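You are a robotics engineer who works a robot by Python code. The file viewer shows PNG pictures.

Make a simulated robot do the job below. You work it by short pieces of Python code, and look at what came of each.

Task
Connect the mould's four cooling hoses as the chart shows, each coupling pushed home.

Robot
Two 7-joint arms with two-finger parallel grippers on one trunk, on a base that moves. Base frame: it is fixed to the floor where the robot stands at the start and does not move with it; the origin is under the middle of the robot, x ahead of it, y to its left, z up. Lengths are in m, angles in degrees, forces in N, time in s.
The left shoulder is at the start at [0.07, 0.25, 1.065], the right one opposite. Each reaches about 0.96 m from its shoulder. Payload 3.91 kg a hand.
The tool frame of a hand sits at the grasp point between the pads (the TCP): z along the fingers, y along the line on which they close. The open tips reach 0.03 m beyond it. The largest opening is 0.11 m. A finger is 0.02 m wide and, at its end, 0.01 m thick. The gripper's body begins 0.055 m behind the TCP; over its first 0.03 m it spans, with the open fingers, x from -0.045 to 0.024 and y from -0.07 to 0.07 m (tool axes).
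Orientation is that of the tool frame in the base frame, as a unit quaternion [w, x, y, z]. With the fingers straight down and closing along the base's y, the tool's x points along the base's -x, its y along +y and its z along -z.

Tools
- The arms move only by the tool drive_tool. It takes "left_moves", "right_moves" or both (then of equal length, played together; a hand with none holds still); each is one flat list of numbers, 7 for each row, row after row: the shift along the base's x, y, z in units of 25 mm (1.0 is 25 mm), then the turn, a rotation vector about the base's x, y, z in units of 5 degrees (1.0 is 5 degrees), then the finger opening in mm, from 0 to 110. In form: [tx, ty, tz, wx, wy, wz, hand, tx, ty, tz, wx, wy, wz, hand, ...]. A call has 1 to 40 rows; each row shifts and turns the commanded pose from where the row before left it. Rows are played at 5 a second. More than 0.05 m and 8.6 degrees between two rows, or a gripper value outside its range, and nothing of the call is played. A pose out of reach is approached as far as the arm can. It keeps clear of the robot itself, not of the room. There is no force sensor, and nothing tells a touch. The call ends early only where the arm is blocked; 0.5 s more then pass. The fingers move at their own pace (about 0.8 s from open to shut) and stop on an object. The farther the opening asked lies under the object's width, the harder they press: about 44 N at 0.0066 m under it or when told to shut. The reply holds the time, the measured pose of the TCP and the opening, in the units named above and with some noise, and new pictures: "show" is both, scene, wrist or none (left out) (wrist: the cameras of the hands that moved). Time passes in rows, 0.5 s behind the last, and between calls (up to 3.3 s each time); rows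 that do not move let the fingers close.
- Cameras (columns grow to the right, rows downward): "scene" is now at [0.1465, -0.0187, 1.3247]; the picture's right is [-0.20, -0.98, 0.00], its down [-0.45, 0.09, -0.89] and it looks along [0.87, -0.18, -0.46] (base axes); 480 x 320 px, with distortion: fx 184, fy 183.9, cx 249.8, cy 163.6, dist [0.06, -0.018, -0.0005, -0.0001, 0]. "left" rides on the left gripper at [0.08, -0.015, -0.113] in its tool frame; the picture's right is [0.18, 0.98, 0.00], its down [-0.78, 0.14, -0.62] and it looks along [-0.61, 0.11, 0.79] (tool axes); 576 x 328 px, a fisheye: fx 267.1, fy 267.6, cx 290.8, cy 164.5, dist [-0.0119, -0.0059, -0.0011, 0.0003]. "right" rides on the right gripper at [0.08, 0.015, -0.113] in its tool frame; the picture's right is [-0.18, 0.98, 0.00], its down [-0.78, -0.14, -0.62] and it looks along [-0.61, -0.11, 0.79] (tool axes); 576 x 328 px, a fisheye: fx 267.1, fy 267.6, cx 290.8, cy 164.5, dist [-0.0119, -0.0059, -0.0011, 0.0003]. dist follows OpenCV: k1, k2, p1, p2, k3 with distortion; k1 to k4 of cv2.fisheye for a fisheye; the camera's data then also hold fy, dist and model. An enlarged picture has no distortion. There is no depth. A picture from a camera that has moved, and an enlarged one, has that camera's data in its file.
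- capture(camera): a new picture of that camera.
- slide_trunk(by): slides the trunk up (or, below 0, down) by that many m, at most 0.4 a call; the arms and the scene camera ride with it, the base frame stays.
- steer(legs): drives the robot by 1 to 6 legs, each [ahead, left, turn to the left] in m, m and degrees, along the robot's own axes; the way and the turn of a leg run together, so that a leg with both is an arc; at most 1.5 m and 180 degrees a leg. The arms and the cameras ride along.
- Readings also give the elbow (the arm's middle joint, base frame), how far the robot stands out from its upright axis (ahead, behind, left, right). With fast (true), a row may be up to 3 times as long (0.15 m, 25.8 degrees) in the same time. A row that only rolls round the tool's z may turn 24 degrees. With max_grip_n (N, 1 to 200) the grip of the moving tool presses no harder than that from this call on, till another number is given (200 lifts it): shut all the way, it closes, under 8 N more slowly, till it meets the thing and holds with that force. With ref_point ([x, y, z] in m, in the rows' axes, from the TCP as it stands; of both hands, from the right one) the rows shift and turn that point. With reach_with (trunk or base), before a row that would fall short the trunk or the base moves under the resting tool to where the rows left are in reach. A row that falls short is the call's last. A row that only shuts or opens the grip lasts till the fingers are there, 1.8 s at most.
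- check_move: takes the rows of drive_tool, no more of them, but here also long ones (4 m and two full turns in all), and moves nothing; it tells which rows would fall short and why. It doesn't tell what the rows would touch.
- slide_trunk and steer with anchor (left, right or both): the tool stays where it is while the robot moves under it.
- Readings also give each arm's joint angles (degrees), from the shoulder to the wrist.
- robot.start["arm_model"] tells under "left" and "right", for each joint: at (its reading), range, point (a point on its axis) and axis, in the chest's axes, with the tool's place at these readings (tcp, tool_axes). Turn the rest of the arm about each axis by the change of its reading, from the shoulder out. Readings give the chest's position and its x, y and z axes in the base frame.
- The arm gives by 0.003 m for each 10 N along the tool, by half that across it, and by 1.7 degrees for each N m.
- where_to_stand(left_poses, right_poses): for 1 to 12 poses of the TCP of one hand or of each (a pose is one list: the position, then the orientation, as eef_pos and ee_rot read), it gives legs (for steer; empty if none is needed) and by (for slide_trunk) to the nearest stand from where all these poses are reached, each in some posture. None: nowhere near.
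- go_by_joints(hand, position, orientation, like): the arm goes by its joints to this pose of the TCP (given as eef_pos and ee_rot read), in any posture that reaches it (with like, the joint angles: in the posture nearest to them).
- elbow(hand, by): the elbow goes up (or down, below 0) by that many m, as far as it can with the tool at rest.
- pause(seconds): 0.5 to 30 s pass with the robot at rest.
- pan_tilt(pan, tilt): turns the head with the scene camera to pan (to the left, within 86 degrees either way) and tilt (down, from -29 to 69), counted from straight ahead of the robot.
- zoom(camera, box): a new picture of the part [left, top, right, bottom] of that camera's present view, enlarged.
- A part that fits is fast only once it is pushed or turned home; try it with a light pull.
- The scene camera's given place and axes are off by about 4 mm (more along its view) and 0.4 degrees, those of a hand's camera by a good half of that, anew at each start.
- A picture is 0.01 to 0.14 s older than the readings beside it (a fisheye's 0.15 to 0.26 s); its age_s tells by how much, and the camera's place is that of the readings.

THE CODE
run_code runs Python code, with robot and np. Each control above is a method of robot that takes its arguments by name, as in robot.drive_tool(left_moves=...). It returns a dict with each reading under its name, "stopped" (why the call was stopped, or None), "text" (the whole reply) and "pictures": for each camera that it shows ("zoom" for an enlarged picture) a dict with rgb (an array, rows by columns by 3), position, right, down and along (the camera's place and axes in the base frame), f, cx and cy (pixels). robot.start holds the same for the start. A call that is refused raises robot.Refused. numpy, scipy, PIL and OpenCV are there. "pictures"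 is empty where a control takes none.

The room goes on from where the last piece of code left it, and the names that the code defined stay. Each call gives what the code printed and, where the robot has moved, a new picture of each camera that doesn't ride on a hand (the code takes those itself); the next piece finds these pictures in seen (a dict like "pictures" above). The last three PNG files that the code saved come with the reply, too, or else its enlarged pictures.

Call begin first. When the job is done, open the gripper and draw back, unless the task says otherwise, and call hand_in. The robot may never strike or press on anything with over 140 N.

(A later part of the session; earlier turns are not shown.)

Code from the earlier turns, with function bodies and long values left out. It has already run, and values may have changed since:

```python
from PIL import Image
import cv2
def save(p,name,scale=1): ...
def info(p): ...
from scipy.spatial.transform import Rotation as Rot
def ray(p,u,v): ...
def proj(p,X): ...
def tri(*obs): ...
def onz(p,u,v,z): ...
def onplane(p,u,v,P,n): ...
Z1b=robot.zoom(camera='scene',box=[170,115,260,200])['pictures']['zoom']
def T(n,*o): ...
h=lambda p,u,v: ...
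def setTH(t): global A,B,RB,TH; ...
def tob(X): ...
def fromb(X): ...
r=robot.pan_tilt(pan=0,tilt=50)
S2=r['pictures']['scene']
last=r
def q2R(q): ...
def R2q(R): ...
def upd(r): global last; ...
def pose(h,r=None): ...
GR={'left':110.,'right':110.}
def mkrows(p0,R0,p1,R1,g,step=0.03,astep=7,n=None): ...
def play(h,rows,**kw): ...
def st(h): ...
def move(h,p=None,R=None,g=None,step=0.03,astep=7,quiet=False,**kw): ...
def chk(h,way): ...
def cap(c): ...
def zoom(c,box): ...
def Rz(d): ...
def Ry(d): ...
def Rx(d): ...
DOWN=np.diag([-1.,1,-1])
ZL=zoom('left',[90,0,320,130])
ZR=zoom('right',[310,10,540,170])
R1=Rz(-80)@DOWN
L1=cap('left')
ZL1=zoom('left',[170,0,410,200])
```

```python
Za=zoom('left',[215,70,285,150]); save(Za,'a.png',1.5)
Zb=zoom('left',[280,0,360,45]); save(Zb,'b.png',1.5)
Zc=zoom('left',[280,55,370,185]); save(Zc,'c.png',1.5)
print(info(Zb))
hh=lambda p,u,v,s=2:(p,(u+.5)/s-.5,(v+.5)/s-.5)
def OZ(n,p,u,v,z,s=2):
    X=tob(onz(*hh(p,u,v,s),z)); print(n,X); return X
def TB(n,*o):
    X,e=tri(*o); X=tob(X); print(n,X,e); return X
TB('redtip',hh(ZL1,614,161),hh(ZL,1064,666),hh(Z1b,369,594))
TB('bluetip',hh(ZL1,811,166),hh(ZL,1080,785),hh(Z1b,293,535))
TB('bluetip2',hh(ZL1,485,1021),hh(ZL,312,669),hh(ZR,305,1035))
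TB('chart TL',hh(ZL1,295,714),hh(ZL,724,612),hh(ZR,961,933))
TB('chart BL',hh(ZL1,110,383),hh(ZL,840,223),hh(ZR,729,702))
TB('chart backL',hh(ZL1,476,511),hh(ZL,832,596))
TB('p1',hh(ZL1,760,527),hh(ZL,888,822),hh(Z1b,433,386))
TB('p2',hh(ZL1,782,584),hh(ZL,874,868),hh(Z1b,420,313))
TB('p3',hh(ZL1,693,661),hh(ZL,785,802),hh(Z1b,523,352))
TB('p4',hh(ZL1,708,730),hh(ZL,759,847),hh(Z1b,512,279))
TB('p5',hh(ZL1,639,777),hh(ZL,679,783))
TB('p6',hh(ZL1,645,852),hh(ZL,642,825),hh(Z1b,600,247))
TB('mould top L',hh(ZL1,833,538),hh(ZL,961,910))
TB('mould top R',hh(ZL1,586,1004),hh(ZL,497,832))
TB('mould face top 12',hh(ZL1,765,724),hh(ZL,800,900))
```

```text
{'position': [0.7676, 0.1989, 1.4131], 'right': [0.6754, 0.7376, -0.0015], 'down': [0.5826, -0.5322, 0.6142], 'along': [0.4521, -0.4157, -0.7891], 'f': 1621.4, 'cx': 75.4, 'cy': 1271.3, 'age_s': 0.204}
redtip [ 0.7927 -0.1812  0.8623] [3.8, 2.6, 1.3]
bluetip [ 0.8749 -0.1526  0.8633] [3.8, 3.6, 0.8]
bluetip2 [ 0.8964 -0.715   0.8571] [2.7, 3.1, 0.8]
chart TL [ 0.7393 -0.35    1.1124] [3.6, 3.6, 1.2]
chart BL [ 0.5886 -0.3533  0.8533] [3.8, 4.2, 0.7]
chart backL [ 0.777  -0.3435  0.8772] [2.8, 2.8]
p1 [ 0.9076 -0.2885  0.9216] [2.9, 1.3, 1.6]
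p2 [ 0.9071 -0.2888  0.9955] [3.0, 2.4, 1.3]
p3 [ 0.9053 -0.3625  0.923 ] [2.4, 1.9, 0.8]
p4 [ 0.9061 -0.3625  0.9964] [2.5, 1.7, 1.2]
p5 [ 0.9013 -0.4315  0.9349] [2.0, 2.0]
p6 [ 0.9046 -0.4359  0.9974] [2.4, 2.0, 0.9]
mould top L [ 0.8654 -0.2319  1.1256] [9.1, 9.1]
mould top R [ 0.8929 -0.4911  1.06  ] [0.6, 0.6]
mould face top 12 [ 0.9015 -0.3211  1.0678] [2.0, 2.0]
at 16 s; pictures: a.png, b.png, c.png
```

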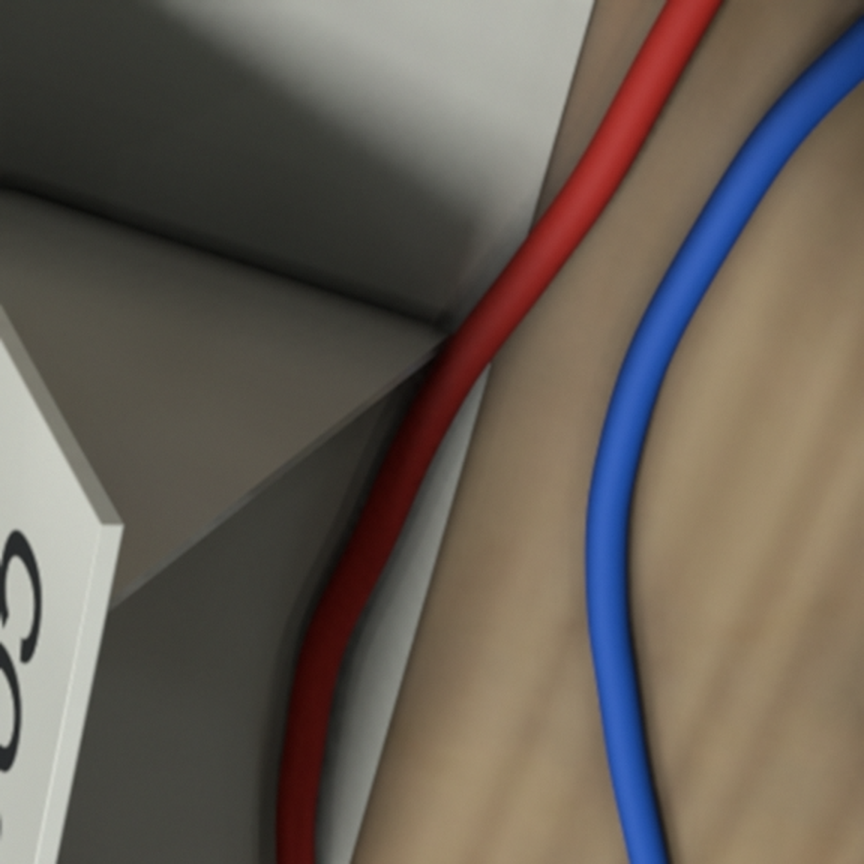

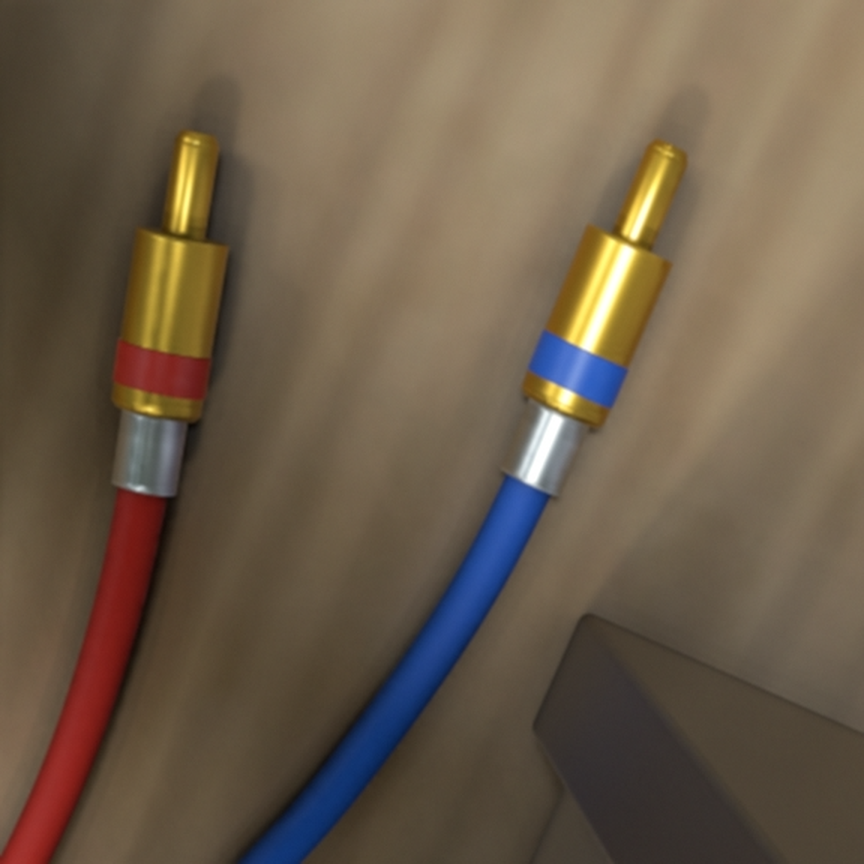

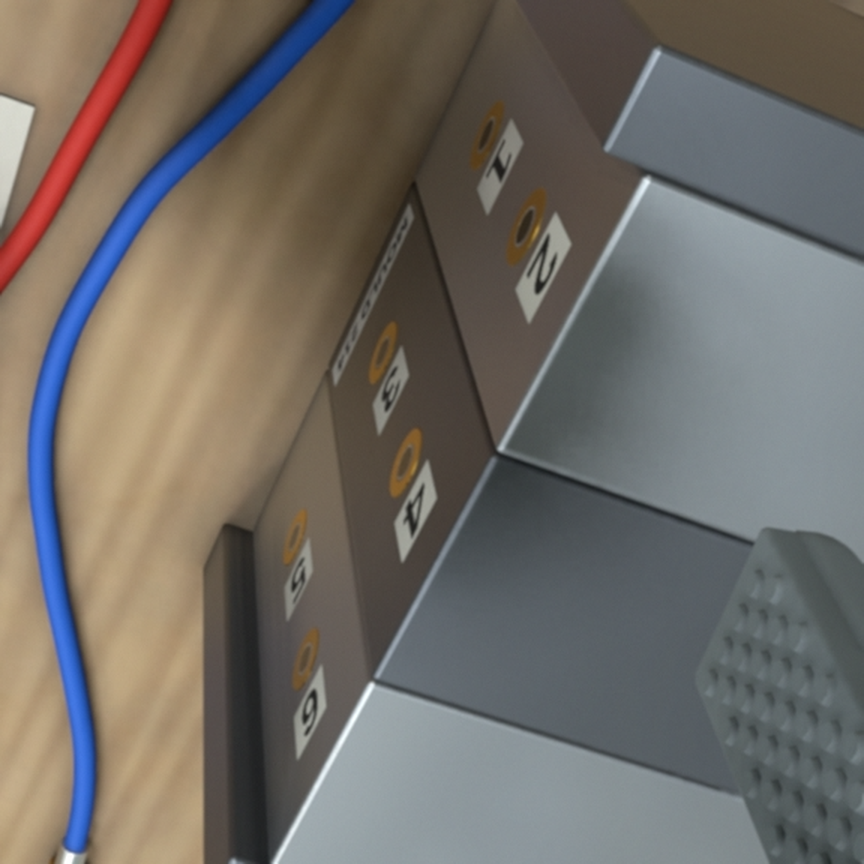

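```python
zp=0.858
pts=[OZ(n,Zb,u,v,zp,1.5) for n,u,v in [('tip',199,132),('bodyfront',182,238),('bodyrear',157,418),('ferr end',144,492),('bl',138,230),('br',228,247),('nl',170,190),('nr',213,197),('hl',107,560),('hr',154,566),('fl',116,455),('fr',181,462)]]
d=lambda i,j:round(np.linalg.norm(pts[i]-pts[j])*1000,1)
print('nose',d(0,1),'body',d(1,2),'ferrule',d(2,3),'bodyD',d(4,5),'noseD',d(6,7),'hoseD',d(8,9),'ferD',d(10,11))
for i in range(3): p=cap('left'); print(np.array(p['position']),np.array(p['along']))
move('right',[0.72,-0.92,1.32],DOWN)
Rr=cap('right'); save(Rr,'a.png',2)
ZR1=zoom('right',[200,0,400,170]); save(ZR1,'b.png',2)
```

```text
tip [ 0.7936 -0.1849  0.858 ]
bodyfront [ 0.7965 -0.201   0.858 ]
bodyrear [ 0.8025 -0.2298  0.858 ]
ferr end [ 0.8046 -0.2425  0.858 ]
bl [ 0.7883 -0.2027  0.858 ]
br [ 0.8052 -0.1993  0.858 ]
nl [ 0.7917 -0.1949  0.858 ]
nr [ 0.7996 -0.1931  0.858 ]
hl [ 0.8018 -0.2563  0.858 ]
hr [ 0.8111 -0.254   0.858 ]
fl [ 0.7971 -0.2385  0.858 ]
fr [ 0.8096 -0.2351  0.858 ]
nose 16.4 body 29.5 ferrule 12.9 bodyD 17.2 noseD 8.1 hoseD 9.6 ferD 12.9
[0.7676 0.1989 1.4131] [ 0.4521 -0.4157 -0.7891]
[0.7676 0.1989 1.4131] [ 0.4521 -0.4157 -0.7891]
[0.7676 0.1989 1.4131] [ 0.4521 -0.4157 -0.7891]
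right p [ 0.7192 -0.9184  1.3228] x [-1.     0.     0.004] y [ 0.     1.    -0.001] z [-0.004 -0.001 -1.   ] w 0.1099 q [97.0, -17.0, 85.0, 82.0, 85.0, 98.0, 115.0] elb [ 0.539 -0.597  1.462]
at 19 s; pictures: scene, a.png, b.png
```

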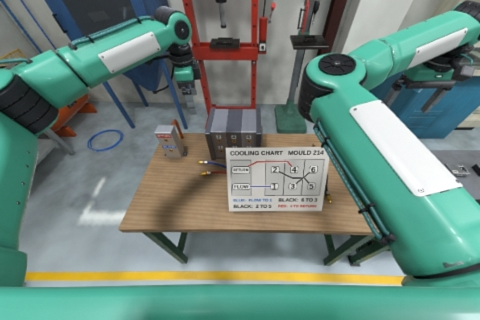

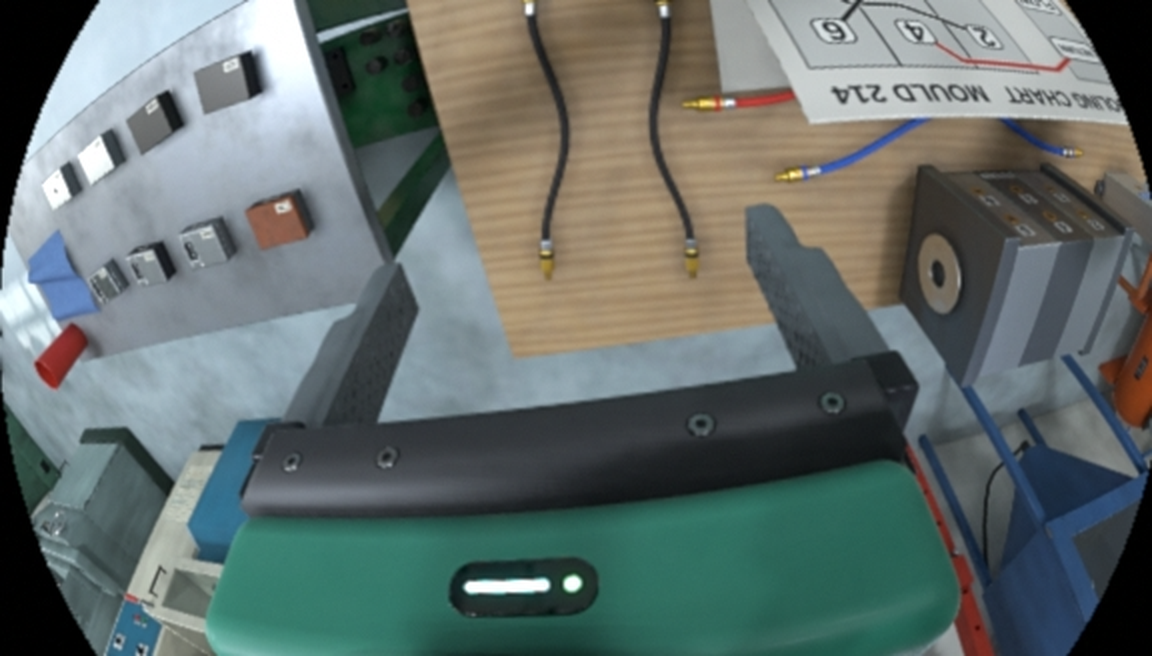

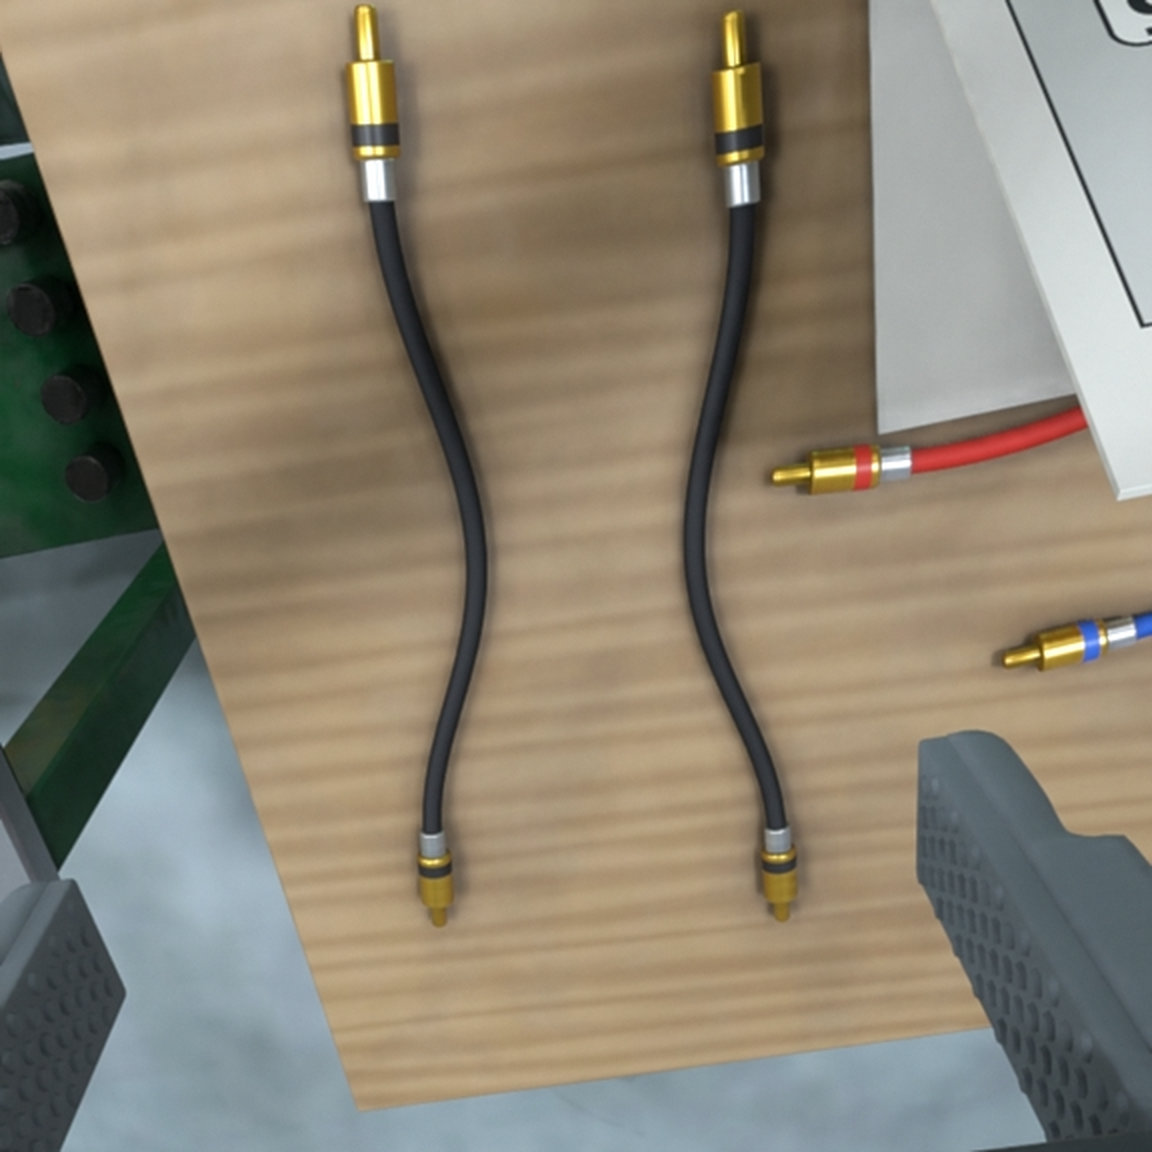

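```python
def plen(p,uv,z=0.856,s=2):
    P=np.array([tob(onz(*hh(p,u,v,s),z)) for u,v in uv]); return P,np.linalg.norm(np.diff(P,axis=0),axis=1)
for uv in ([(365,5),(381,202),(400,300),(440,410),(470,500),(477,580),(465,670),(442,750),(432,832),(439,925)],[(734,11),(742,206),(733,300),(710,420),(695,520),(700,600),(730,690),(765,770),(777,828),(782,920)]):
    P,L=plen(ZR1,uv); print(P[0],P[-1],L[0],L[1:-1].sum(),L[-1])
OZ('red R tip',ZR1,772,477,0.858); OZ('blue R tip',ZR1,1004,659,0.858); OZ('chart foot',ZR1,879,433,0.852)
AM=robot.start['arm_model']
def chest(r=None):
    r=r or last
    return tob(r['chest position']), RB.T@np.array(r['chest axes']).T
def FK(h,q,C=None):
    m=AM[h]; cp,cR=C or chest()
    R=np.eye(3);t=np.zeros(3);pts=[];axs=[]
    for i in range(7):
        P=np.array(m['point'][i]);a=np.array(m['axis'][i]);a=a/np.linalg.norm(a)
        pts.append(R@P+t);axs.append(R@a)
        Ri=Rot.from_rotvec(a*np.radians(q[i]-m['at'][i])).as_matrix()
        t=R@(P-Ri@P)+t;R=R@Ri
    p=R@np.array(m['tcp'])+t; Rt=R@np.array(m['tool_axes']).T
    return cp+cR@p,cR@Rt,np.array([cp+cR@x for x in pts]),np.array([cR@x for x in axs])
for h_ in ('left','right'):
    p,R,pts,axs=FK(h_,last[h_+'_joint angles']); print(p,pose(h_)[0],Rot.from_matrix(R@pose(h_)[1].T).as_rotvec(degrees=True)); print(pts)
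print(chest())
r=robot.pan_tilt(pan=10,tilt=25);upd(r)
Zw=zoom('scene',[170,90,290,210]); save(Zw,'a.png',2); print(info(Zw))
```

```text
[ 0.6092 -0.9545  0.856 ] [ 0.9935 -1.0123  0.856 ] 0.0586356693046816 0.2806188664817134 0.057164658319764465
[ 0.6344 -0.8248  0.856 ] [ 1.0237 -0.8269  0.856 ] 0.05896584743679025 0.2805706357293572 0.05708976470706837
red R tip [ 0.7938 -0.8202  0.858 ]
blue R tip [ 0.8945 -0.7165  0.858 ]
chart foot [ 0.7857 -0.7731  0.852 ]
[ 0.7954 -0.2495  1.303 ] [ 0.7997 -0.2504  1.3004] [ 0.0172 -0.1316  0.0272]
[[ 0.1523 -0.2732  1.4155]
 [ 0.1517 -0.1976  1.4155]
 [ 0.256  -0.1387  1.4236]
 [ 0.5089 -0.0189  1.4449]
 [ 0.6095 -0.0826  1.4607]
 [ 0.795  -0.2496  1.493 ]
 [ 0.7951 -0.2495  1.438 ]]
[ 0.7135 -0.9193  1.3249] [ 0.7192 -0.9184  1.3228] [-0.0146 -0.2073 -0.1021]
[[ 0.155  -0.6219  1.4157]
 [ 0.1556 -0.6975  1.4157]
 [ 0.2693 -0.6614  1.4288]
 [ 0.5403 -0.5959  1.4619]
 [ 0.6079 -0.6935  1.4801]
 [ 0.7136 -0.9191  1.5148]
 [ 0.7136 -0.9191  1.4598]]
(array([ 0.0884, -0.4483,  1.4153]), array([[ 0.9999, -0.0078,  0.005 ],
       [ 0.0078,  0.9999,  0.0003],
       [-0.005 , -0.0003,  1.    ]]))
{'position': [0.4029, -0.2773, 1.6791], 'right': [0.6109, -0.7917, -0.0006], 'down': [-0.3388, -0.2607, -0.904], 'along': [0.7156, 0.5525, -0.4275], 'f': 494.1, 'cx': 292.1, 'cy': 195.7, 'age_s': 0.043}
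at 20 s; pictures: scene, a.png
```

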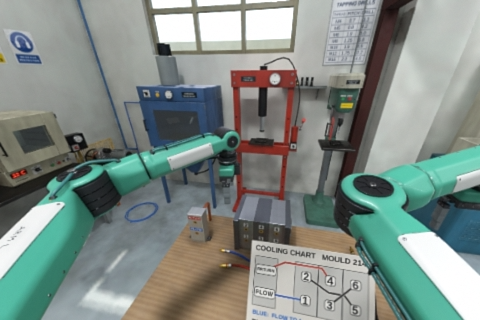

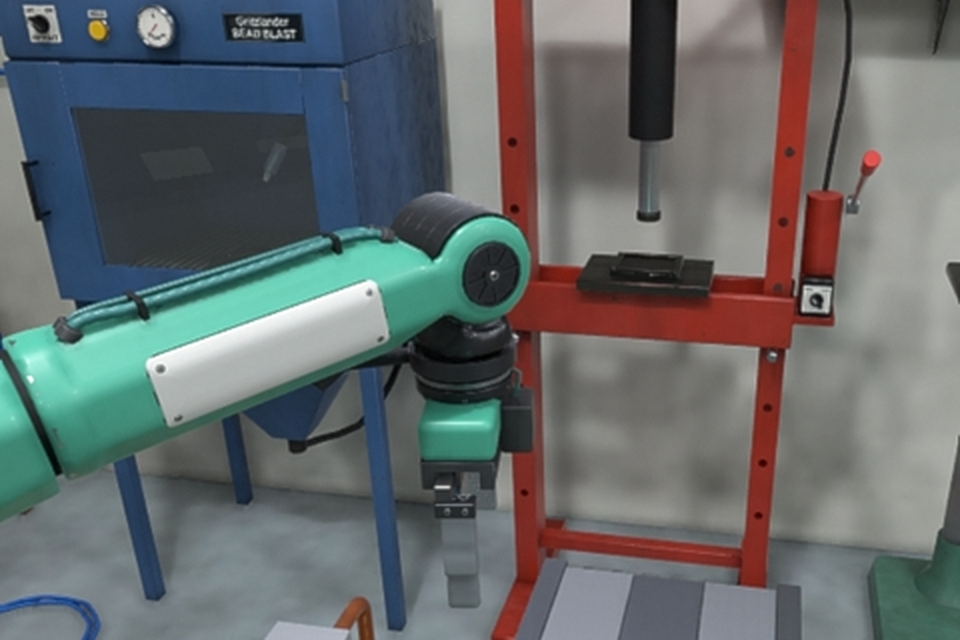

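```python
move('left',[0.70,-0.22,1.35],Rz(-30)@DOWN)
r=upd(robot.steer(legs=[[0.11,0.11,-0.5]])); print(r['robot x, y, heading'],tob(r['robot x, y, heading'][:2]+[0]))
upd(robot.pan_tilt(pan=0,tilt=48))
for i in range(6):
    upd(robot.pause(seconds=0.5)); p=cap('left'); P,R=pose('left')
    cpos=tob(p['position'])
    print(P,cpos,R.T@(cpos-P),tob(p['along']),last['robot x, y, heading'],last['left_ee_rot'])
```

```text
left p [ 0.6997 -0.218   1.351 ] x [-0.865  0.501  0.   ] y [0.501 0.865 0.002] z [ 0.001  0.002 -1.   ] w 0.1101 q [98.0, 42.0, -83.0, 94.0, 97.0, -102.0, 22.0] elb [0.454 0.056 1.464]
[0.3233, -0.2152, 26.9] [ 0.1892 -0.3392  0.    ]
[ 0.811  -0.1156  1.3503] [ 0.7353 -0.085   1.4638] [ 0.0804 -0.0127 -0.1137] [ 0.5767 -0.2172 -0.7875] [0.3232, -0.2154, 26.9] [0.001, 0.034, 0.999, 0.001]
[ 0.8108 -0.1156  1.3503] [ 0.7353 -0.085   1.4639] [ 0.0803 -0.0126 -0.1138] [ 0.5767 -0.2172 -0.7875] [0.3232, -0.2154, 26.9] [0.001, 0.034, 0.999, 0.001]
[ 0.8108 -0.1156  1.3503] [ 0.7353 -0.085   1.4639] [ 0.0803 -0.0126 -0.1138] [ 0.5767 -0.2172 -0.7875] [0.3232, -0.2154, 26.9] [0.001, 0.034, 0.999, 0.001]
[ 0.8108 -0.1156  1.3503] [ 0.7353 -0.085   1.4639] [ 0.0803 -0.0126 -0.1138] [ 0.5767 -0.2172 -0.7875] [0.3232, -0.2154, 26.9] [0.001, 0.034, 0.999, 0.001]
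[ 0.8108 -0.1156  1.3503] [ 0.7353 -0.085   1.4639] [ 0.0803 -0.0126 -0.1138] [ 0.5767 -0.2172 -0.7875] [0.3232, -0.2154, 26.9] [0.001, 0.034, 0.999, 0.001]
[ 0.8108 -0.1156  1.3503] [ 0.7353 -0.085   1.4639] [ 0.0803 -0.0126 -0.1138] [ 0.5768 -0.2173 -0.7875] [0.3232, -0.2154, 26.9] [0.001, 0.034, 0.999, 0.001]
at 28 s; pictures: scene
```

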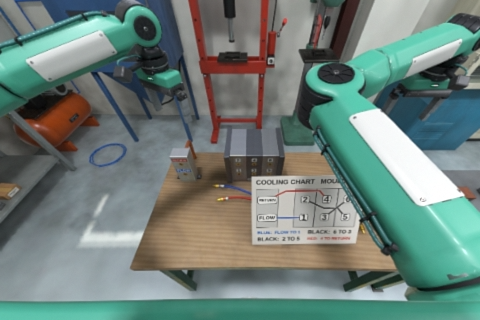

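```python
from scipy.optimize import least_squares
def IK(h,p,R,q0=None,elb=None,w=0.02):
    q0=np.array(last[h+'_joint angles'] if q0 is None else q0,float); rg=np.array(AM[h]['range'])
    q0=np.clip(q0,rg[:,0]+.01,rg[:,1]-.01); C=chest()
    def f(q):
        pp,RR,pts,ax=FK(h,q,C)
        e=[(pp-p)*1000,Rot.from_matrix(RR@R.T).as_rotvec(degrees=True)*3,(q-q0)*w]
        return np.concatenate(e)
    s=least_squares(f,q0,bounds=(rg[:,0],rg[:,1]),max_nfev=40)
    return s.x,np.linalg.norm(s.fun[:6])
def boxpts(lo,hi,d=0.008):
    g=np.meshgrid(*[np.linspace(l,u,max(2,int(np.ceil((u-l)/d))+1)) for l,u in zip(lo,hi)],indexing='ij')
    P=np.stack([x.ravel() for x in g],1); m=(np.isclose(P,lo)|np.isclose(P,hi)).any(1); return P[m]
def handparts(h,wd):
    s=-1 if h=='left' else 1
    return dict(fing=np.vstack([boxpts([-.01,wd/2,-.055],[.01,wd/2+.011,.03]),boxpts([-.01,-wd/2-.011,-.055],[.01,-wd/2,.03]),boxpts([-.012,wd/2,-.055],[.012,wd/2+.02,.0]),boxpts([-.012,-wd/2-.02,-.055],[.012,-wd/2,.0])]),
      body=np.vstack([boxpts([-.025,-.07,-.115],[.025,.07,-.055]),boxpts([-.046,-.03,-.115],[-.02,.03,-.06])]),
      flange=boxpts([-.035,-.035,-.16],[.035,.035,-.115]),
      cam=boxpts([.035,s*.015-.025,-.155],[.112,s*.015+.025,-.098]))
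def sdbox(P,c,hs,R=np.eye(3)):
    q=np.abs((P-c)@R)-hs; return np.linalg.norm(np.maximum(q,0),axis=1)+np.minimum(q.max(1),0)
def aabb(lo,hi): lo,hi=np.array(lo),np.array(hi); return ((lo+hi)/2,(hi-lo)/2,np.eye(3))
ang=np.degrees(np.arctan2(0.741-0.593,1.116-0.85))
OBS=dict(chart=(np.array([0.667,-0.561,0.983]),np.array([0.004,0.212,0.153]),Ry(ang)),
  guss=(np.array([0.70,-0.56,0.90]),np.array([0.045,0.13,0.12]),Ry(-20)),
  mould=aabb([0.908,-0.475,0.85],[1.12,-0.25,1.062]),plateL=aabb([0.893,-0.25,0.85],[1.13,-0.222,1.062]),plateR=aabb([0.893,-0.50,0.85],[1.13,-0.475,1.062]),
  manif=aabb([0.905,-0.06,0.85],[0.97,0.025,1.05]),bench=aabb([0.505,-1.09,0.80],[1.135,0.115,0.85]))
def clear(h,q,p=None,R=None,wd=0.03,show=4):
    pp,RR,pts,ax=FK(h,q)
    if p is None: p,R=pp,RR
    off=p-pp; pts=pts+off
    parts={k:(v@R.T+p,0) for k,v in handparts(h,wd).items()}
    parts['wrist']=(pts[5]+np.linspace(-.025,.025,5)[:,None]*ax[5],0.048)
    t=np.linspace(0,1,25)[:,None]
    parts['fore']=(pts[5]+t*(pts[3]-pts[5]),0.045+0.025*t[:,0])
    parts['upper']=(pts[1]+t*(pts[3]-pts[1]),0.07)
    out=[]
    for k,(P,rad) in parts.items():
        for o,(c,hs,Ro) in OBS.items(): out.append((float((sdbox(P,c,hs,Ro)-rad).min()),k,o))
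    out.sort(); return [(round(d*1000),k,o) for d,k,o in out[:show]]
def grasp_R(yaw,theta,roll=0,flip=False,pitch=0):
    # plug points along yaw; tool leans theta toward the hose, roll>0: hand comes from the plug's left
    R=Ry(-theta)@DOWN
    if flip: R=R@Rz(180)
    return Rz(yaw)@Ry(-pitch)@Rx(-roll)@R
print(grasp_R(0,25,50))
PORT={1:[.908,-.287,.915],2:[.908,-.287,.99],3:[.908,-.362,.915],4:[.908,-.362,.99],5:[.908,-.437,.915],6:[.908,-.437,.99],'F':[.905,-.017,.915],'R':[.905,-.017,.99]}
for k,th,ro,fl in [(5,25,50,0),(5,25,60,0),(5,20,50,0),(3,25,35,0),(3,25,50,0),(1,25,55,0),(6,10,0,1),(6,10,30,1),(6,25,55,0),(4,10,0,1),(2,10,0,1),('F',25,0,0)]:
    R=grasp_R(0,th,ro,fl)
    for back in (0.018,0.045):
        p=np.array(PORT[k])-[back,0,0]-R[:,2]*0.024
        q0=np.array(last['left_joint angles'],float)
        if fl: q0[6]-=150
        q,e=IK('left',p,R,q0); print(k,th,ro,fl,back,round(e,1),q.round(),clear('left',q,p,R))
```

```text
[[-0.9063  0.      0.4226]
 [-0.3237  0.6428 -0.6943]
 [-0.2717 -0.766  -0.5826]]
5 25 50 0 0.018 0.0 [ 47.  11. -75.  61.  71. -22.  46.] [(6, 'fing', 'mould'), (12, 'body', 'mould'), (16, 'fing', 'plateR'), (18, 'cam', 'chart')]
5 25 50 0 0.045 0.0 [ 42.  13. -69.  67.  60. -25.  51.] [(-3, 'cam', 'chart'), (13, 'wrist', 'chart'), (16, 'cam', 'guss'), (27, 'fing', 'plateR')]
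5 25 60 0 0.018 0.0 [ 43.  11. -69.  57. 100. -19.  16.] [(6, 'fing', 'mould'), (12, 'body', 'mould'), (19, 'fing', 'plateR'), (24, 'cam', 'chart')]
5 25 60 0 0.045 0.0 [ 43.  14. -74.  64.  93. -15.  26.] [(1, 'cam', 'chart'), (28, 'cam', 'guss'), (30, 'fing', 'plateR'), (33, 'fing', 'mould')]
5 20 50 0 0.018 0.0 [ 51.  11. -79.  57.  88. -24.  33.] [(4, 'body', 'mould'), (7, 'fing', 'mould'), (17, 'fing', 'plateR'), (17, 'wrist', 'plateL')]
5 20 50 0 0.045 0.0 [ 48.  13. -78.  64.  78. -24.  43.] [(-1, 'cam', 'chart'), (26, 'cam', 'guss'), (26, 'wrist', 'chart'), (27, 'fing', 'plateR')]
3 25 35 0 0.018 0.0 [ 50.  18. -76.  69.  54. -35.  59.] [(6, 'fing', 'mould'), (12, 'body', 'mould'), (16, 'body', 'plateL'), (24, 'cam', 'chart')]
3 25 35 0 0.045 0.0 [ 46.  20. -73.  75.  48. -37.  62.] [(10, 'cam', 'chart'), (33, 'fing', 'mould'), (39, 'body', 'mould'), (39, 'body', 'plateL')]
3 25 50 0 0.018 0.0 [ 48.  20. -77.  66.  82. -21.  38.] [(6, 'fing', 'mould'), (7, 'body', 'plateL'), (12, 'body', 'mould'), (30, 'flange', 'plateL')]
3 25 50 0 0.045 0.0 [ 44.  22. -72.  72.  71. -23.  45.] [(30, 'cam', 'chart'), (31, 'body', 'plateL'), (33, 'fing', 'mould'), (39, 'body', 'mould')]
1 25 55 0 0.018 0.0 [ 42.  27. -68.  67. 104. -24.  12.] [(-3, 'body', 'plateL'), (2, 'fing', 'plateL'), (6, 'fing', 'mould'), (27, 'body', 'mould')]
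1 25 55 0 0.045 0.0 [ 42.  30. -71.  73. 101. -21.  18.] [(24, 'body', 'plateL'), (28, 'fing', 'plateL'), (33, 'fing', 'mould'), (38, 'fing', 'bench')]
6 10 0 1 0.018 0.0 [  74.   -6.  -99.   49.   74.  -69. -120.] [(3, 'fing', 'plateR'), (7, 'fing', 'mould'), (9, 'body', 'plateR'), (12, 'body', 'mould')]
6 10 0 1 0.045 0.0 [  74.   -3.  -99.   57.   71.  -70. -114.] [(22, 'body', 'plateR'), (23, 'fing', 'plateR'), (34, 'fing', 'mould'), (36, 'body', 'mould')]
6 10 30 1 0.018 0.0 [  66.    9.  -87.   61.   81.  -48. -128.] [(7, 'body', 'mould'), (7, 'fing', 'mould'), (13, 'fing', 'plateR'), (18, 'cam', 'mould')]
6 10 30 1 0.045 0.0 [  65.   11.  -88.   68.   76.  -48. -122.] [(22, 'cam', 'mould'), (23, 'fing', 'plateR'), (34, 'body', 'mould'), (34, 'fing', 'mould')]
6 25 55 0 0.018 0.0 [ 48.  15. -70.  71.  68. -26.  52.] [(-4, 'cam', 'chart'), (6, 'fing', 'mould'), (12, 'body', 'mould'), (18, 'fing', 'plateR')]
6 25 55 0 0.045 0.0 [ 43.  16. -65.  77.  60. -29.  57.] [(-4, 'cam', 'chart'), (9, 'wrist', 'chart'), (20, 'flange', 'chart'), (29, 'fing', 'plateR')]
4 10 0 1 0.018 0.0 [  74.    5.  -98.   61.   72.  -69. -119.] [(7, 'fing', 'mould'), (12, 'body', 'mould'), (43, 'body', 'plateL'), (44, 'body', 'plateR')]
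4 10 0 1 0.045 0.0 [  74.    8.  -98.   68.   69.  -70. -114.] [(34, 'fing', 'mould'), (36, 'body', 'mould'), (47, 'body', 'plateL'), (48, 'body', 'plateR')]
2 10 0 1 0.018 0.0 [  74.   15.  -97.   69.   71.  -69. -121.] [(2, 'fing', 'plateL'), (7, 'fing', 'mould'), (9, 'body', 'plateL'), (12, 'body', 'mould')]
2 10 0 1 0.045 0.0 [  74.   18.  -97.   75.   68.  -70. -117.] [(22, 'body', 'plateL'), (22, 'fing', 'plateL'), (34, 'fing', 'mould'), (36, 'body', 'mould')]
F 25 0 0 0.018 0.0 [ 60.  45. -90.  79.  51. -48.  50.] [(6, 'fing', 'manif'), (12, 'body', 'manif'), (45, 'flange', 'manif'), (55, 'fing', 'bench')]
F 25 0 0 0.045 0.0 [ 59.  47. -90.  85.  48. -49.  54.] [(33, 'fing', 'manif'), (39, 'body', 'manif'), (55, 'fing', 'bench'), (72, 'flange', 'manif')]
at 28 s; pictures: none, as the robot has not moved
```

```python
move('left',[0.66,-0.15,1.33],Rz(100)@DOWN,g=20)
upd(robot.pan_tilt(pan=20,tilt=25))
S=cap('scene'); P,R=pose('left'); c=proj(S,fromb(P+R@[0.02,0,-0.09])); print(c)
Zw=zoom('scene',[c[0]-70,c[1]-60,c[0]+70,c[1]+60])
def overlay(p,pts,s=2,col=(255,0,0),img=None,rad=2):
    if img is None: img=np.array(Image.fromarray(p['rgb']).resize((p['rgb'].shape[1]*s,p['rgb'].shape[0]*s),Image.LANCZOS))
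    for X in pts:
        u=(proj(p,fromb(X))+.5)*s-.5
        if np.all(np.abs(u)<1e4): cv2.circle(img,(int(round(u[0]*16)),int(round(u[1]*16))),int(rad*16),col,-1,cv2.LINE_AA,4)
    return img
g=[P+R@[x,-0.0,z] for x in np.arange(-0.06,0.121,0.02) for z in np.arange(-0.24,0.041,0.02)]
img=overlay(Zw,g,3); img=overlay(Zw,[P,P+R@[0.08,-0.015,-0.113]],3,(255,255,0),img,4); save(img,'a.png')
print(R.T@(tob(S['position'])-P))
```

```text
left p [ 0.6604 -0.1485  1.3308] x [ 0.175 -0.985  0.004] y [-0.985 -0.175  0.   ] z [ 0.001 -0.004 -1.   ] w 0.0202 q [108.0, 49.0, -93.0, 122.0, 105.0, -92.0, 173.0] elb [0.531 0.199 1.502]
[241.9244 198.8034]
[ 0.1001  0.3473 -0.3487]
at 34 s; pictures: scene, a.png
```

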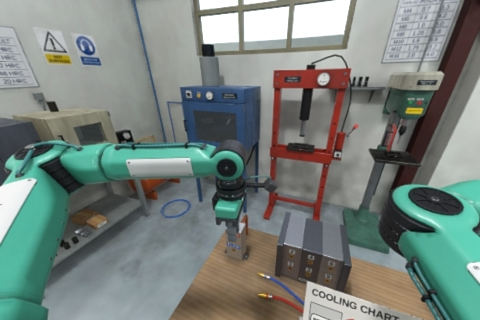

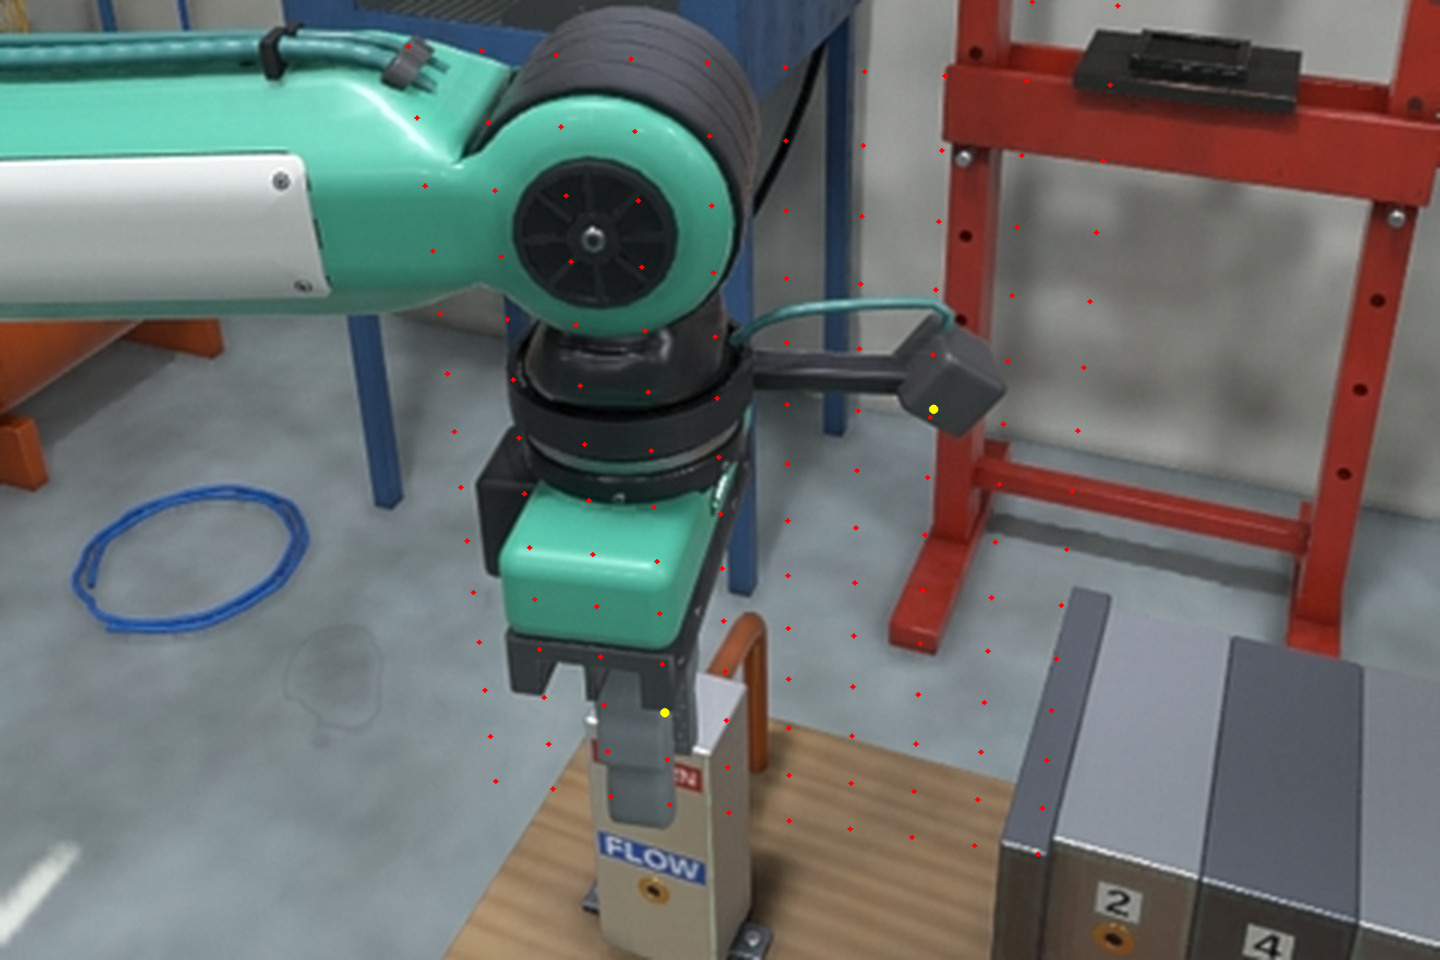

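```python
def handparts(h,wd):
    s=-1 if h=='left' else 1
    return dict(fing=np.vstack([boxpts([-.01,wd/2,-.055],[.01,wd/2+.011,.03]),boxpts([-.01,-wd/2-.011,-.055],[.01,-wd/2,.03]),boxpts([-.011,wd/2,-.055],[.011,wd/2+.018,.005]),boxpts([-.011,-wd/2-.018,-.055],[.011,-wd/2,.005])]),
      body=np.vstack([boxpts([-.025,-.07,-.115],[.025,.07,-.055]),boxpts([-.046,-.03,-.118],[-.02,.03,-.06])]),
      flange=boxpts([-.035,-.035,-.16],[.035,.035,-.115]),
      cam=np.vstack([boxpts([.07,s*.016-.016,-.14],[.104,s*.016+.016,-.105]),boxpts([.035,s*.01-.012,-.152],[.09,s*.01+.012,-.12])]))
def plan(h,way,wd=None,n=6,verbose=True):
    q=np.array(last[h+'_joint angles'],float); p0,R0=pose(h); worst=(999,)
    wd=GR[h]/1000 if wd is None else wd
    for p,R in way:
        p=np.asarray(p,float); w=Rot.from_matrix(R@R0.T).as_rotvec(); wl=(999,); em=0
        for t in np.linspace(0,1,n+1)[1:]:
            pt=p0+t*(p-p0);Rt=Rot.from_rotvec(w*t).as_matrix()@R0
            q,e=IK(h,pt,Rt,q); c=clear(h,q,pt,Rt,wd,1)[0]; wl=min(wl,c); em=max(em,e)
        if verbose: print(' plan',p.round(3),'err',round(em,1),'q',q.round().tolist(),'min',wl)
        worst=min(worst,wl); p0,R0=p,R
    return worst
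def zoom_at(c,X,half=48,full=None):
    full=full or cap(c); u,v=proj(full,fromb(X)); H,W=full['rgb'].shape[:2]
    if not(0<u<W and 0<v<H): return None
    hx=half; hy=half if c!='scene' else half*2/3
    u=np.clip(u,hx,W-hx); v=np.clip(v,hy,H-hy)
    return zoom(c,[u-hx,v-hy,u+hx,v+hy])
def projN(p,P):  # pinhole, P in bench frame
    X=P@RB.T-np.array(p['position']); z=X@np.array(p['along'])
    return np.stack([p['cx']+p['f']*(X@np.array(p['right']))/z,p['cy']+p['f']*(X@np.array(p['down']))/z],-1)
def rectify(p,C,e1,e2,half=0.022,res=0.0002):
    n=int(2*half/res); g=(np.arange(n)-(n-1)/2)*res
    P=np.asarray(C)+g[None,:,None]*np.asarray(e1)+g[:,None,None]*np.asarray(e2)
    uv=projN(p,P).astype(np.float32)
    return cv2.remap(p['rgb'],uv[...,0],uv[...,1],cv2.INTER_CUBIC),P
way=[([0.66,-0.15,1.33],Rz(20)@DOWN),([0.76,-0.20,1.10],grasp_R(-20,20,0))]
plan('left',way,wd=0.11)
move('left',*way[0],g=110); move('left',*way[1])
full=cap('left'); save(full,'a.png',2)
tiles=[]
for k in PORT:
    z=zoom_at('left',PORT[k],full=full)
    tiles.append(np.zeros((220,220,3),np.uint8) if z is None else rectify(z,PORT[k],[0,-1,0],[0,0,-1])[0])
save(np.vstack([np.hstack(tiles[:4]),np.hstack(tiles[4:])]),'b.png',1.5)
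```

```text
plan [ 0.66 -0.15  1.33] err 0.0 q [103.0, 48.0, -88.0, 121.0, 103.0, -96.0, 94.0] min (234, 'fing', 'chart')
 plan [ 0.76 -0.2   1.1 ] err 0.0 q [83.0, 41.0, -103.0, 112.0, 61.0, -65.0, 59.0] min (77, 'fing', 'chart')
left p [ 0.6624 -0.1502  1.3281] x [-0.939 -0.343 -0.002] y [-0.343  0.939  0.004] z [ 0.     0.004 -1.   ] w 0.1099 q [104.0, 48.0, -88.0, 121.0, 104.0, -96.0, 94.0] elb [0.535 0.194 1.478]
left p [ 0.7563 -0.2008  1.0992] x [-0.884  0.321 -0.339] y [ 0.342  0.94  -0.004] z [ 0.318 -0.119 -0.941] w 0.1099 q [83.0, 42.0, -102.0, 113.0, 61.0, -65.0, 60.0] elb [0.572 0.162 1.37 ]
at 39 s; pictures: scene, a.png, b.png
```

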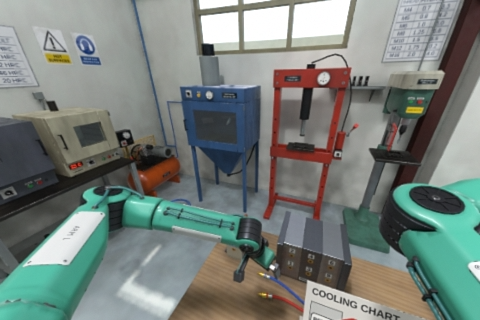

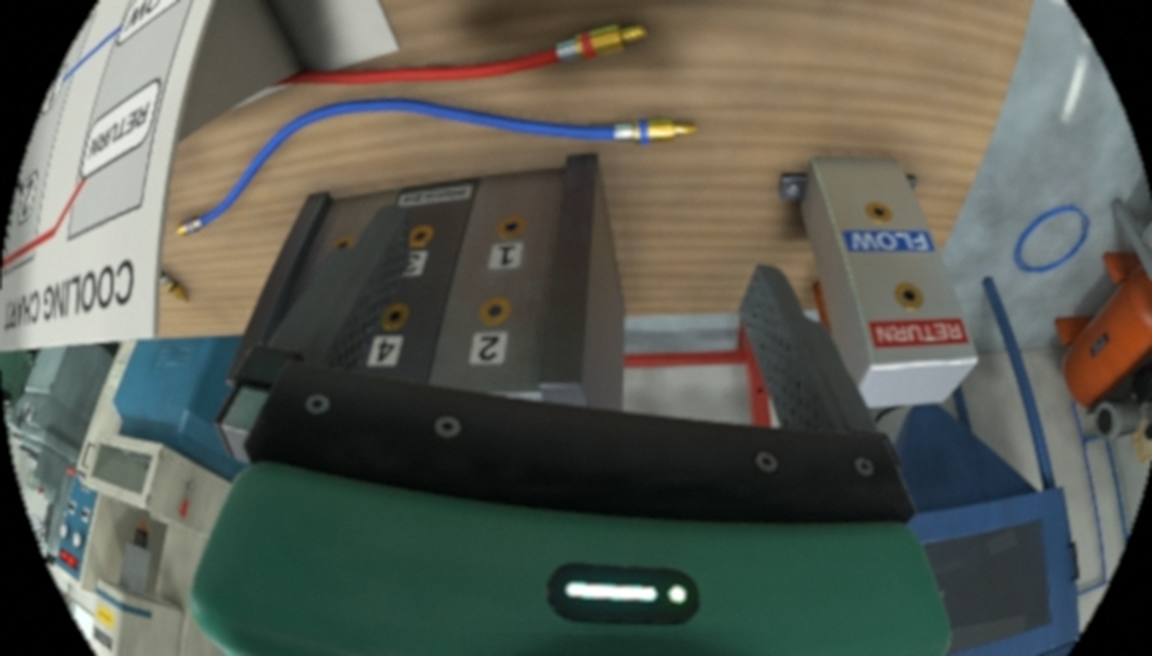

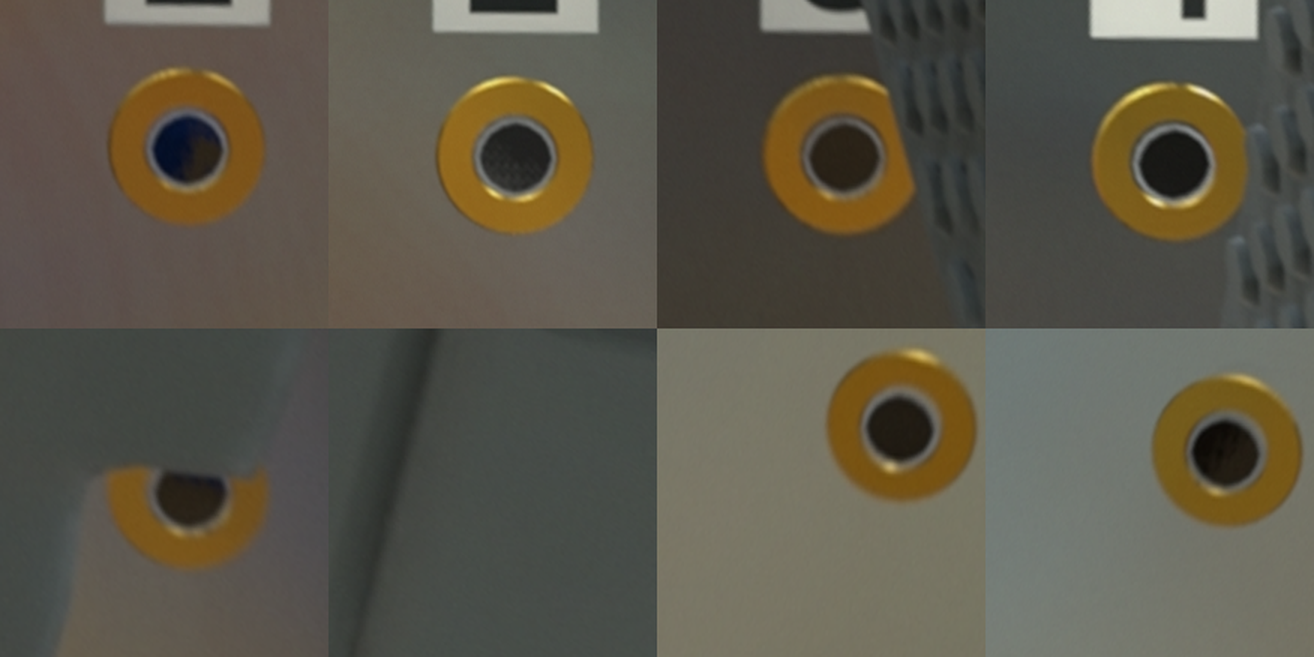

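```python
def detect_port(z,C):
    img,P=rectify(z,C,[0,-1,0],[0,0,-1],half=0.026)
    f=cv2.GaussianBlur(img.astype(np.float32),(0,0),1.0)
    sc=((f[...,0]+f[...,1])/2-f[...,2])/(f.sum(2)/3+10)
    m=((sc>0.62)&(f[...,0]>f[...,1])&(f[...,1]>0.45*f[...,0])).astype(np.uint8)
    m=cv2.morphologyEx(m,cv2.MORPH_CLOSE,np.ones((7,7),np.uint8))
    cs,_=cv2.findContours(m,cv2.RETR_EXTERNAL,cv2.CHAIN_APPROX_NONE)
    if not cs: return None,img
    c=max(cs,key=cv2.contourArea)[:,0,:].astype(float)
    if len(c)<150: return None,img
    s=least_squares(lambda x:np.linalg.norm(c-x[:2],axis=1)-x[2],[*c.mean(0),52],loss='cauchy',f_scale=1.5)
    inl=(np.abs(s.fun)<2.5).sum()/(2*np.pi*s.x[2]*0.9)
    ok=inl>0.8 and 46<s.x[2]<60
    img=img.copy(); cv2.circle(img,(int(s.x[0]*16),int(s.x[1]*16)),int(s.x[2]*16),(0,255,0) if ok else (255,0,0),1,cv2.LINE_AA,4)
    if not ok: return None,img
    X=P[0,0]+s.x[0]*0.0002*np.array([0,-1,0])+s.x[1]*0.0002*np.array([0,0,-1])
    return (X,s.x[2]*0.2),img
def camR(p):
    M=RB.T@np.array([p['right'],p['down'],p['along']]).T; U,_,V=np.linalg.svd(M); return U@V
VIEWS=[]
def survey(c,keys=None,store=True):
    full=cap(c); v=dict(cam=c,pos=tob(full['position']),R=camR(full),obs={},base=list(last['robot x, y, heading'])); tiles=[]
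    if c!='scene': v['tcp']=pose(c); v['q']=last[c+'_joint angles']
    for k in keys or PORT:
        z=zoom_at(c,PORT[k],full=full,half=48 if c!='scene' else 40)
        if z is None: tiles.append(np.zeros((130,130,3),np.uint8)); continue
        d,img=detect_port(z,np.array(PORT[k])); tiles.append(cv2.resize(img,(130,130),interpolation=cv2.INTER_AREA))
        if d is not None:
            w=v['R'].T@(d[0]-v['pos']); v['obs'][k]=w/np.linalg.norm(w)
    if store: VIEWS.append(v)
    return v,np.hstack(tiles)
PORT['F']=[.905,-.026,.92];PORT['R']=[.905,-.026,.992]
rowsimg=[survey('left')[1]]
poses=[([0.76,-0.26,1.18],grasp_R(-20,15,0)),([0.78,-0.24,1.06],grasp_R(-10,25,30)),([0.80,-0.25,1.02],grasp_R(0,25,50)),([0.74,-0.15,1.05],grasp_R(-30,35,10)),([0.78,-0.06,1.03],grasp_R(0,25,0)),([0.70,-0.10,1.12],grasp_R(-10,35,-10))]
print(plan('left',poses,wd=0.11))
save(np.vstack(rowsimg),'a.png')
```

```text
plan [ 0.76 -0.26  1.18] err 0.0 q [90.0, 33.0, -97.0, 109.0, 74.0, -75.0, 60.0] min (40, 'fing', 'chart')
 plan [ 0.78 -0.24  1.06] err 0.0 q [69.0, 44.0, -94.0, 106.0, 62.0, -39.0, 66.0] min (29, 'fing', 'chart')
 plan [ 0.8  -0.25  1.02] err 0.0 q [58.0, 43.0, -89.0, 98.0, 63.0, -18.0, 70.0] min (54, 'fing', 'chart')
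 plan [ 0.74 -0.15  1.05] err 0.0 q [70.0, 56.0, -100.0, 115.0, 49.0, -39.0, 48.0] min (76, 'fing', 'chart')
 plan [ 0.78 -0.06  1.03] err 0.0 q [71.0, 54.0, -98.0, 108.0, 46.0, -60.0, 68.0] min (103, 'fing', 'manif')
 plan [ 0.7  -0.1   1.12] err 0.0 q [75.0, 58.0, -99.0, 132.0, 32.0, -76.0, 72.0] min (114, 'fing', 'manif')
(29, 'fing', 'chart')
at 39 s; pictures: a.png
```

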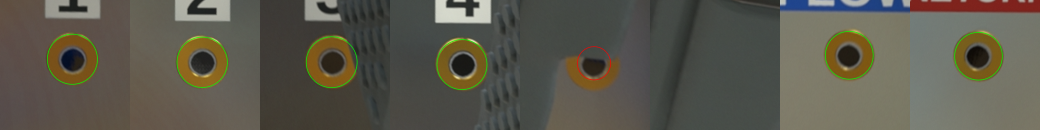

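```python
CMD={h_:pose(h_) for h_ in ('left','right')}
def move(h,p=None,R=None,g=None,step=0.03,astep=7,quiet=False,hold=0,**kw):
    p0,R0=CMD[h]
    p=p0 if p is None else np.asarray(p,float); R=R0 if R is None else R
    if g is not None: GR[h]=g
    r=play(h,mkrows(p0,R0,p,R,GR[h],step,astep)+[[0]*6+[GR[h]]]*hold,**kw)
    CMD[h]=(p,R) if not r.get('stopped') else pose(h)
    if not quiet: st(h)
    return r
rowsimg=[]
for p,R in poses:
    r=move('left',p,R,hold=3)
    if r.get('stopped'): break
    v,im=survey('left'); v['cmd']=CMD['left']; rowsimg.append(im)
save(np.vstack(rowsimg),'a.png')
for v in VIEWS:
    P,R=v['tcp']; s='cam in reading %s %s'%(R.T@(v['pos']-P),Rot.from_matrix(R.T@v['R']).as_rotvec(degrees=True).round(2))
    if 'cmd' in v: P,R=v['cmd']; s+=' in cmd %s %s'%(R.T@(v['pos']-P),Rot.from_matrix(R.T@v['R']).as_rotvec(degrees=True).round(2))
    print(s)
```

```text
left p [ 0.762  -0.2588  1.1817] x [-0.907  0.329 -0.264] y [0.34  0.94  0.003] z [ 0.25  -0.087 -0.964] w 0.1099 q [90.0, 33.0, -97.0, 110.0, 74.0, -75.0, 60.0] elb [0.611 0.113 1.415]
left p [ 0.7817 -0.2409  1.0606] x [-0.929 -0.049 -0.366] y [ 0.151  0.855 -0.497] z [ 0.337 -0.517 -0.787] w 0.1099 q [69.0, 44.0, -94.0, 106.0, 62.0, -40.0, 66.0] elb [0.542 0.175 1.303]
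left p [ 0.8019 -0.2494  1.0199] x [-0.906 -0.329 -0.265] y [-0.009  0.642 -0.767] z [ 0.423 -0.692 -0.585] w 0.1099 q [57.0, 44.0, -88.0, 99.0, 62.0, -19.0, 72.0] elb [0.517 0.173 1.249]
left p [ 0.7413 -0.1493  1.0512] x [-0.761  0.316 -0.567] y [ 0.485  0.857 -0.173] z [ 0.431 -0.407 -0.805] w 0.1099 q [70.0, 57.0, -99.0, 116.0, 48.0, -39.0, 49.0] elb [0.486 0.235 1.328]
left p [ 0.7827 -0.0594  1.0325] x [-0.905 -0.002 -0.425] y [-0.004  1.     0.003] z [ 0.425  0.004 -0.905] w 0.1099 q [70.0, 55.0, -97.0, 109.0, 46.0, -61.0, 68.0] elb [0.495 0.227 1.324]
left p [ 0.7009 -0.0988  1.1205] x [-0.79   0.234 -0.567] y [0.167 0.972 0.168] z [ 0.59   0.038 -0.806] w 0.1099 q [75.0, 58.0, -99.0, 132.0, 32.0, -76.0, 72.0] elb [0.483 0.24  1.351]
cam in reading [ 0.0804 -0.0125 -0.1129] [-31.58 -26.43  76.59]
cam in reading [ 0.0808 -0.0133 -0.1138] [-31.61 -26.42  76.79] in cmd [ 0.0796 -0.012  -0.1146] [-32.01 -26.54  76.71]
cam in reading [ 0.0795 -0.0144 -0.1141] [-31.63 -26.22  76.38] in cmd [ 0.0776 -0.0155 -0.1136] [-31.74 -26.08  76.54]
cam in reading [ 0.0795 -0.0146 -0.1152] [-31.63 -26.42  76.6 ] in cmd [ 0.0776 -0.0151 -0.1147] [-31.85 -26.17  76.19]
cam in reading [ 0.0797 -0.0135 -0.1151] [-31.53 -26.35  76.75] in cmd [ 0.0786 -0.0135 -0.1154] [-31.99 -26.23  76.42]
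cam in reading [ 0.081  -0.0126 -0.1108] [-31.43 -26.49  76.52] in cmd [ 0.0777 -0.0127 -0.1117] [-31.76 -26.4   76.43]
cam in reading [ 0.0783 -0.0131 -0.1119] [-31.37 -26.51  76.72] in cmd [ 0.0777 -0.012  -0.1117] [-31.38 -26.53  76.28]
at 50 s; pictures: scene, a.png
```

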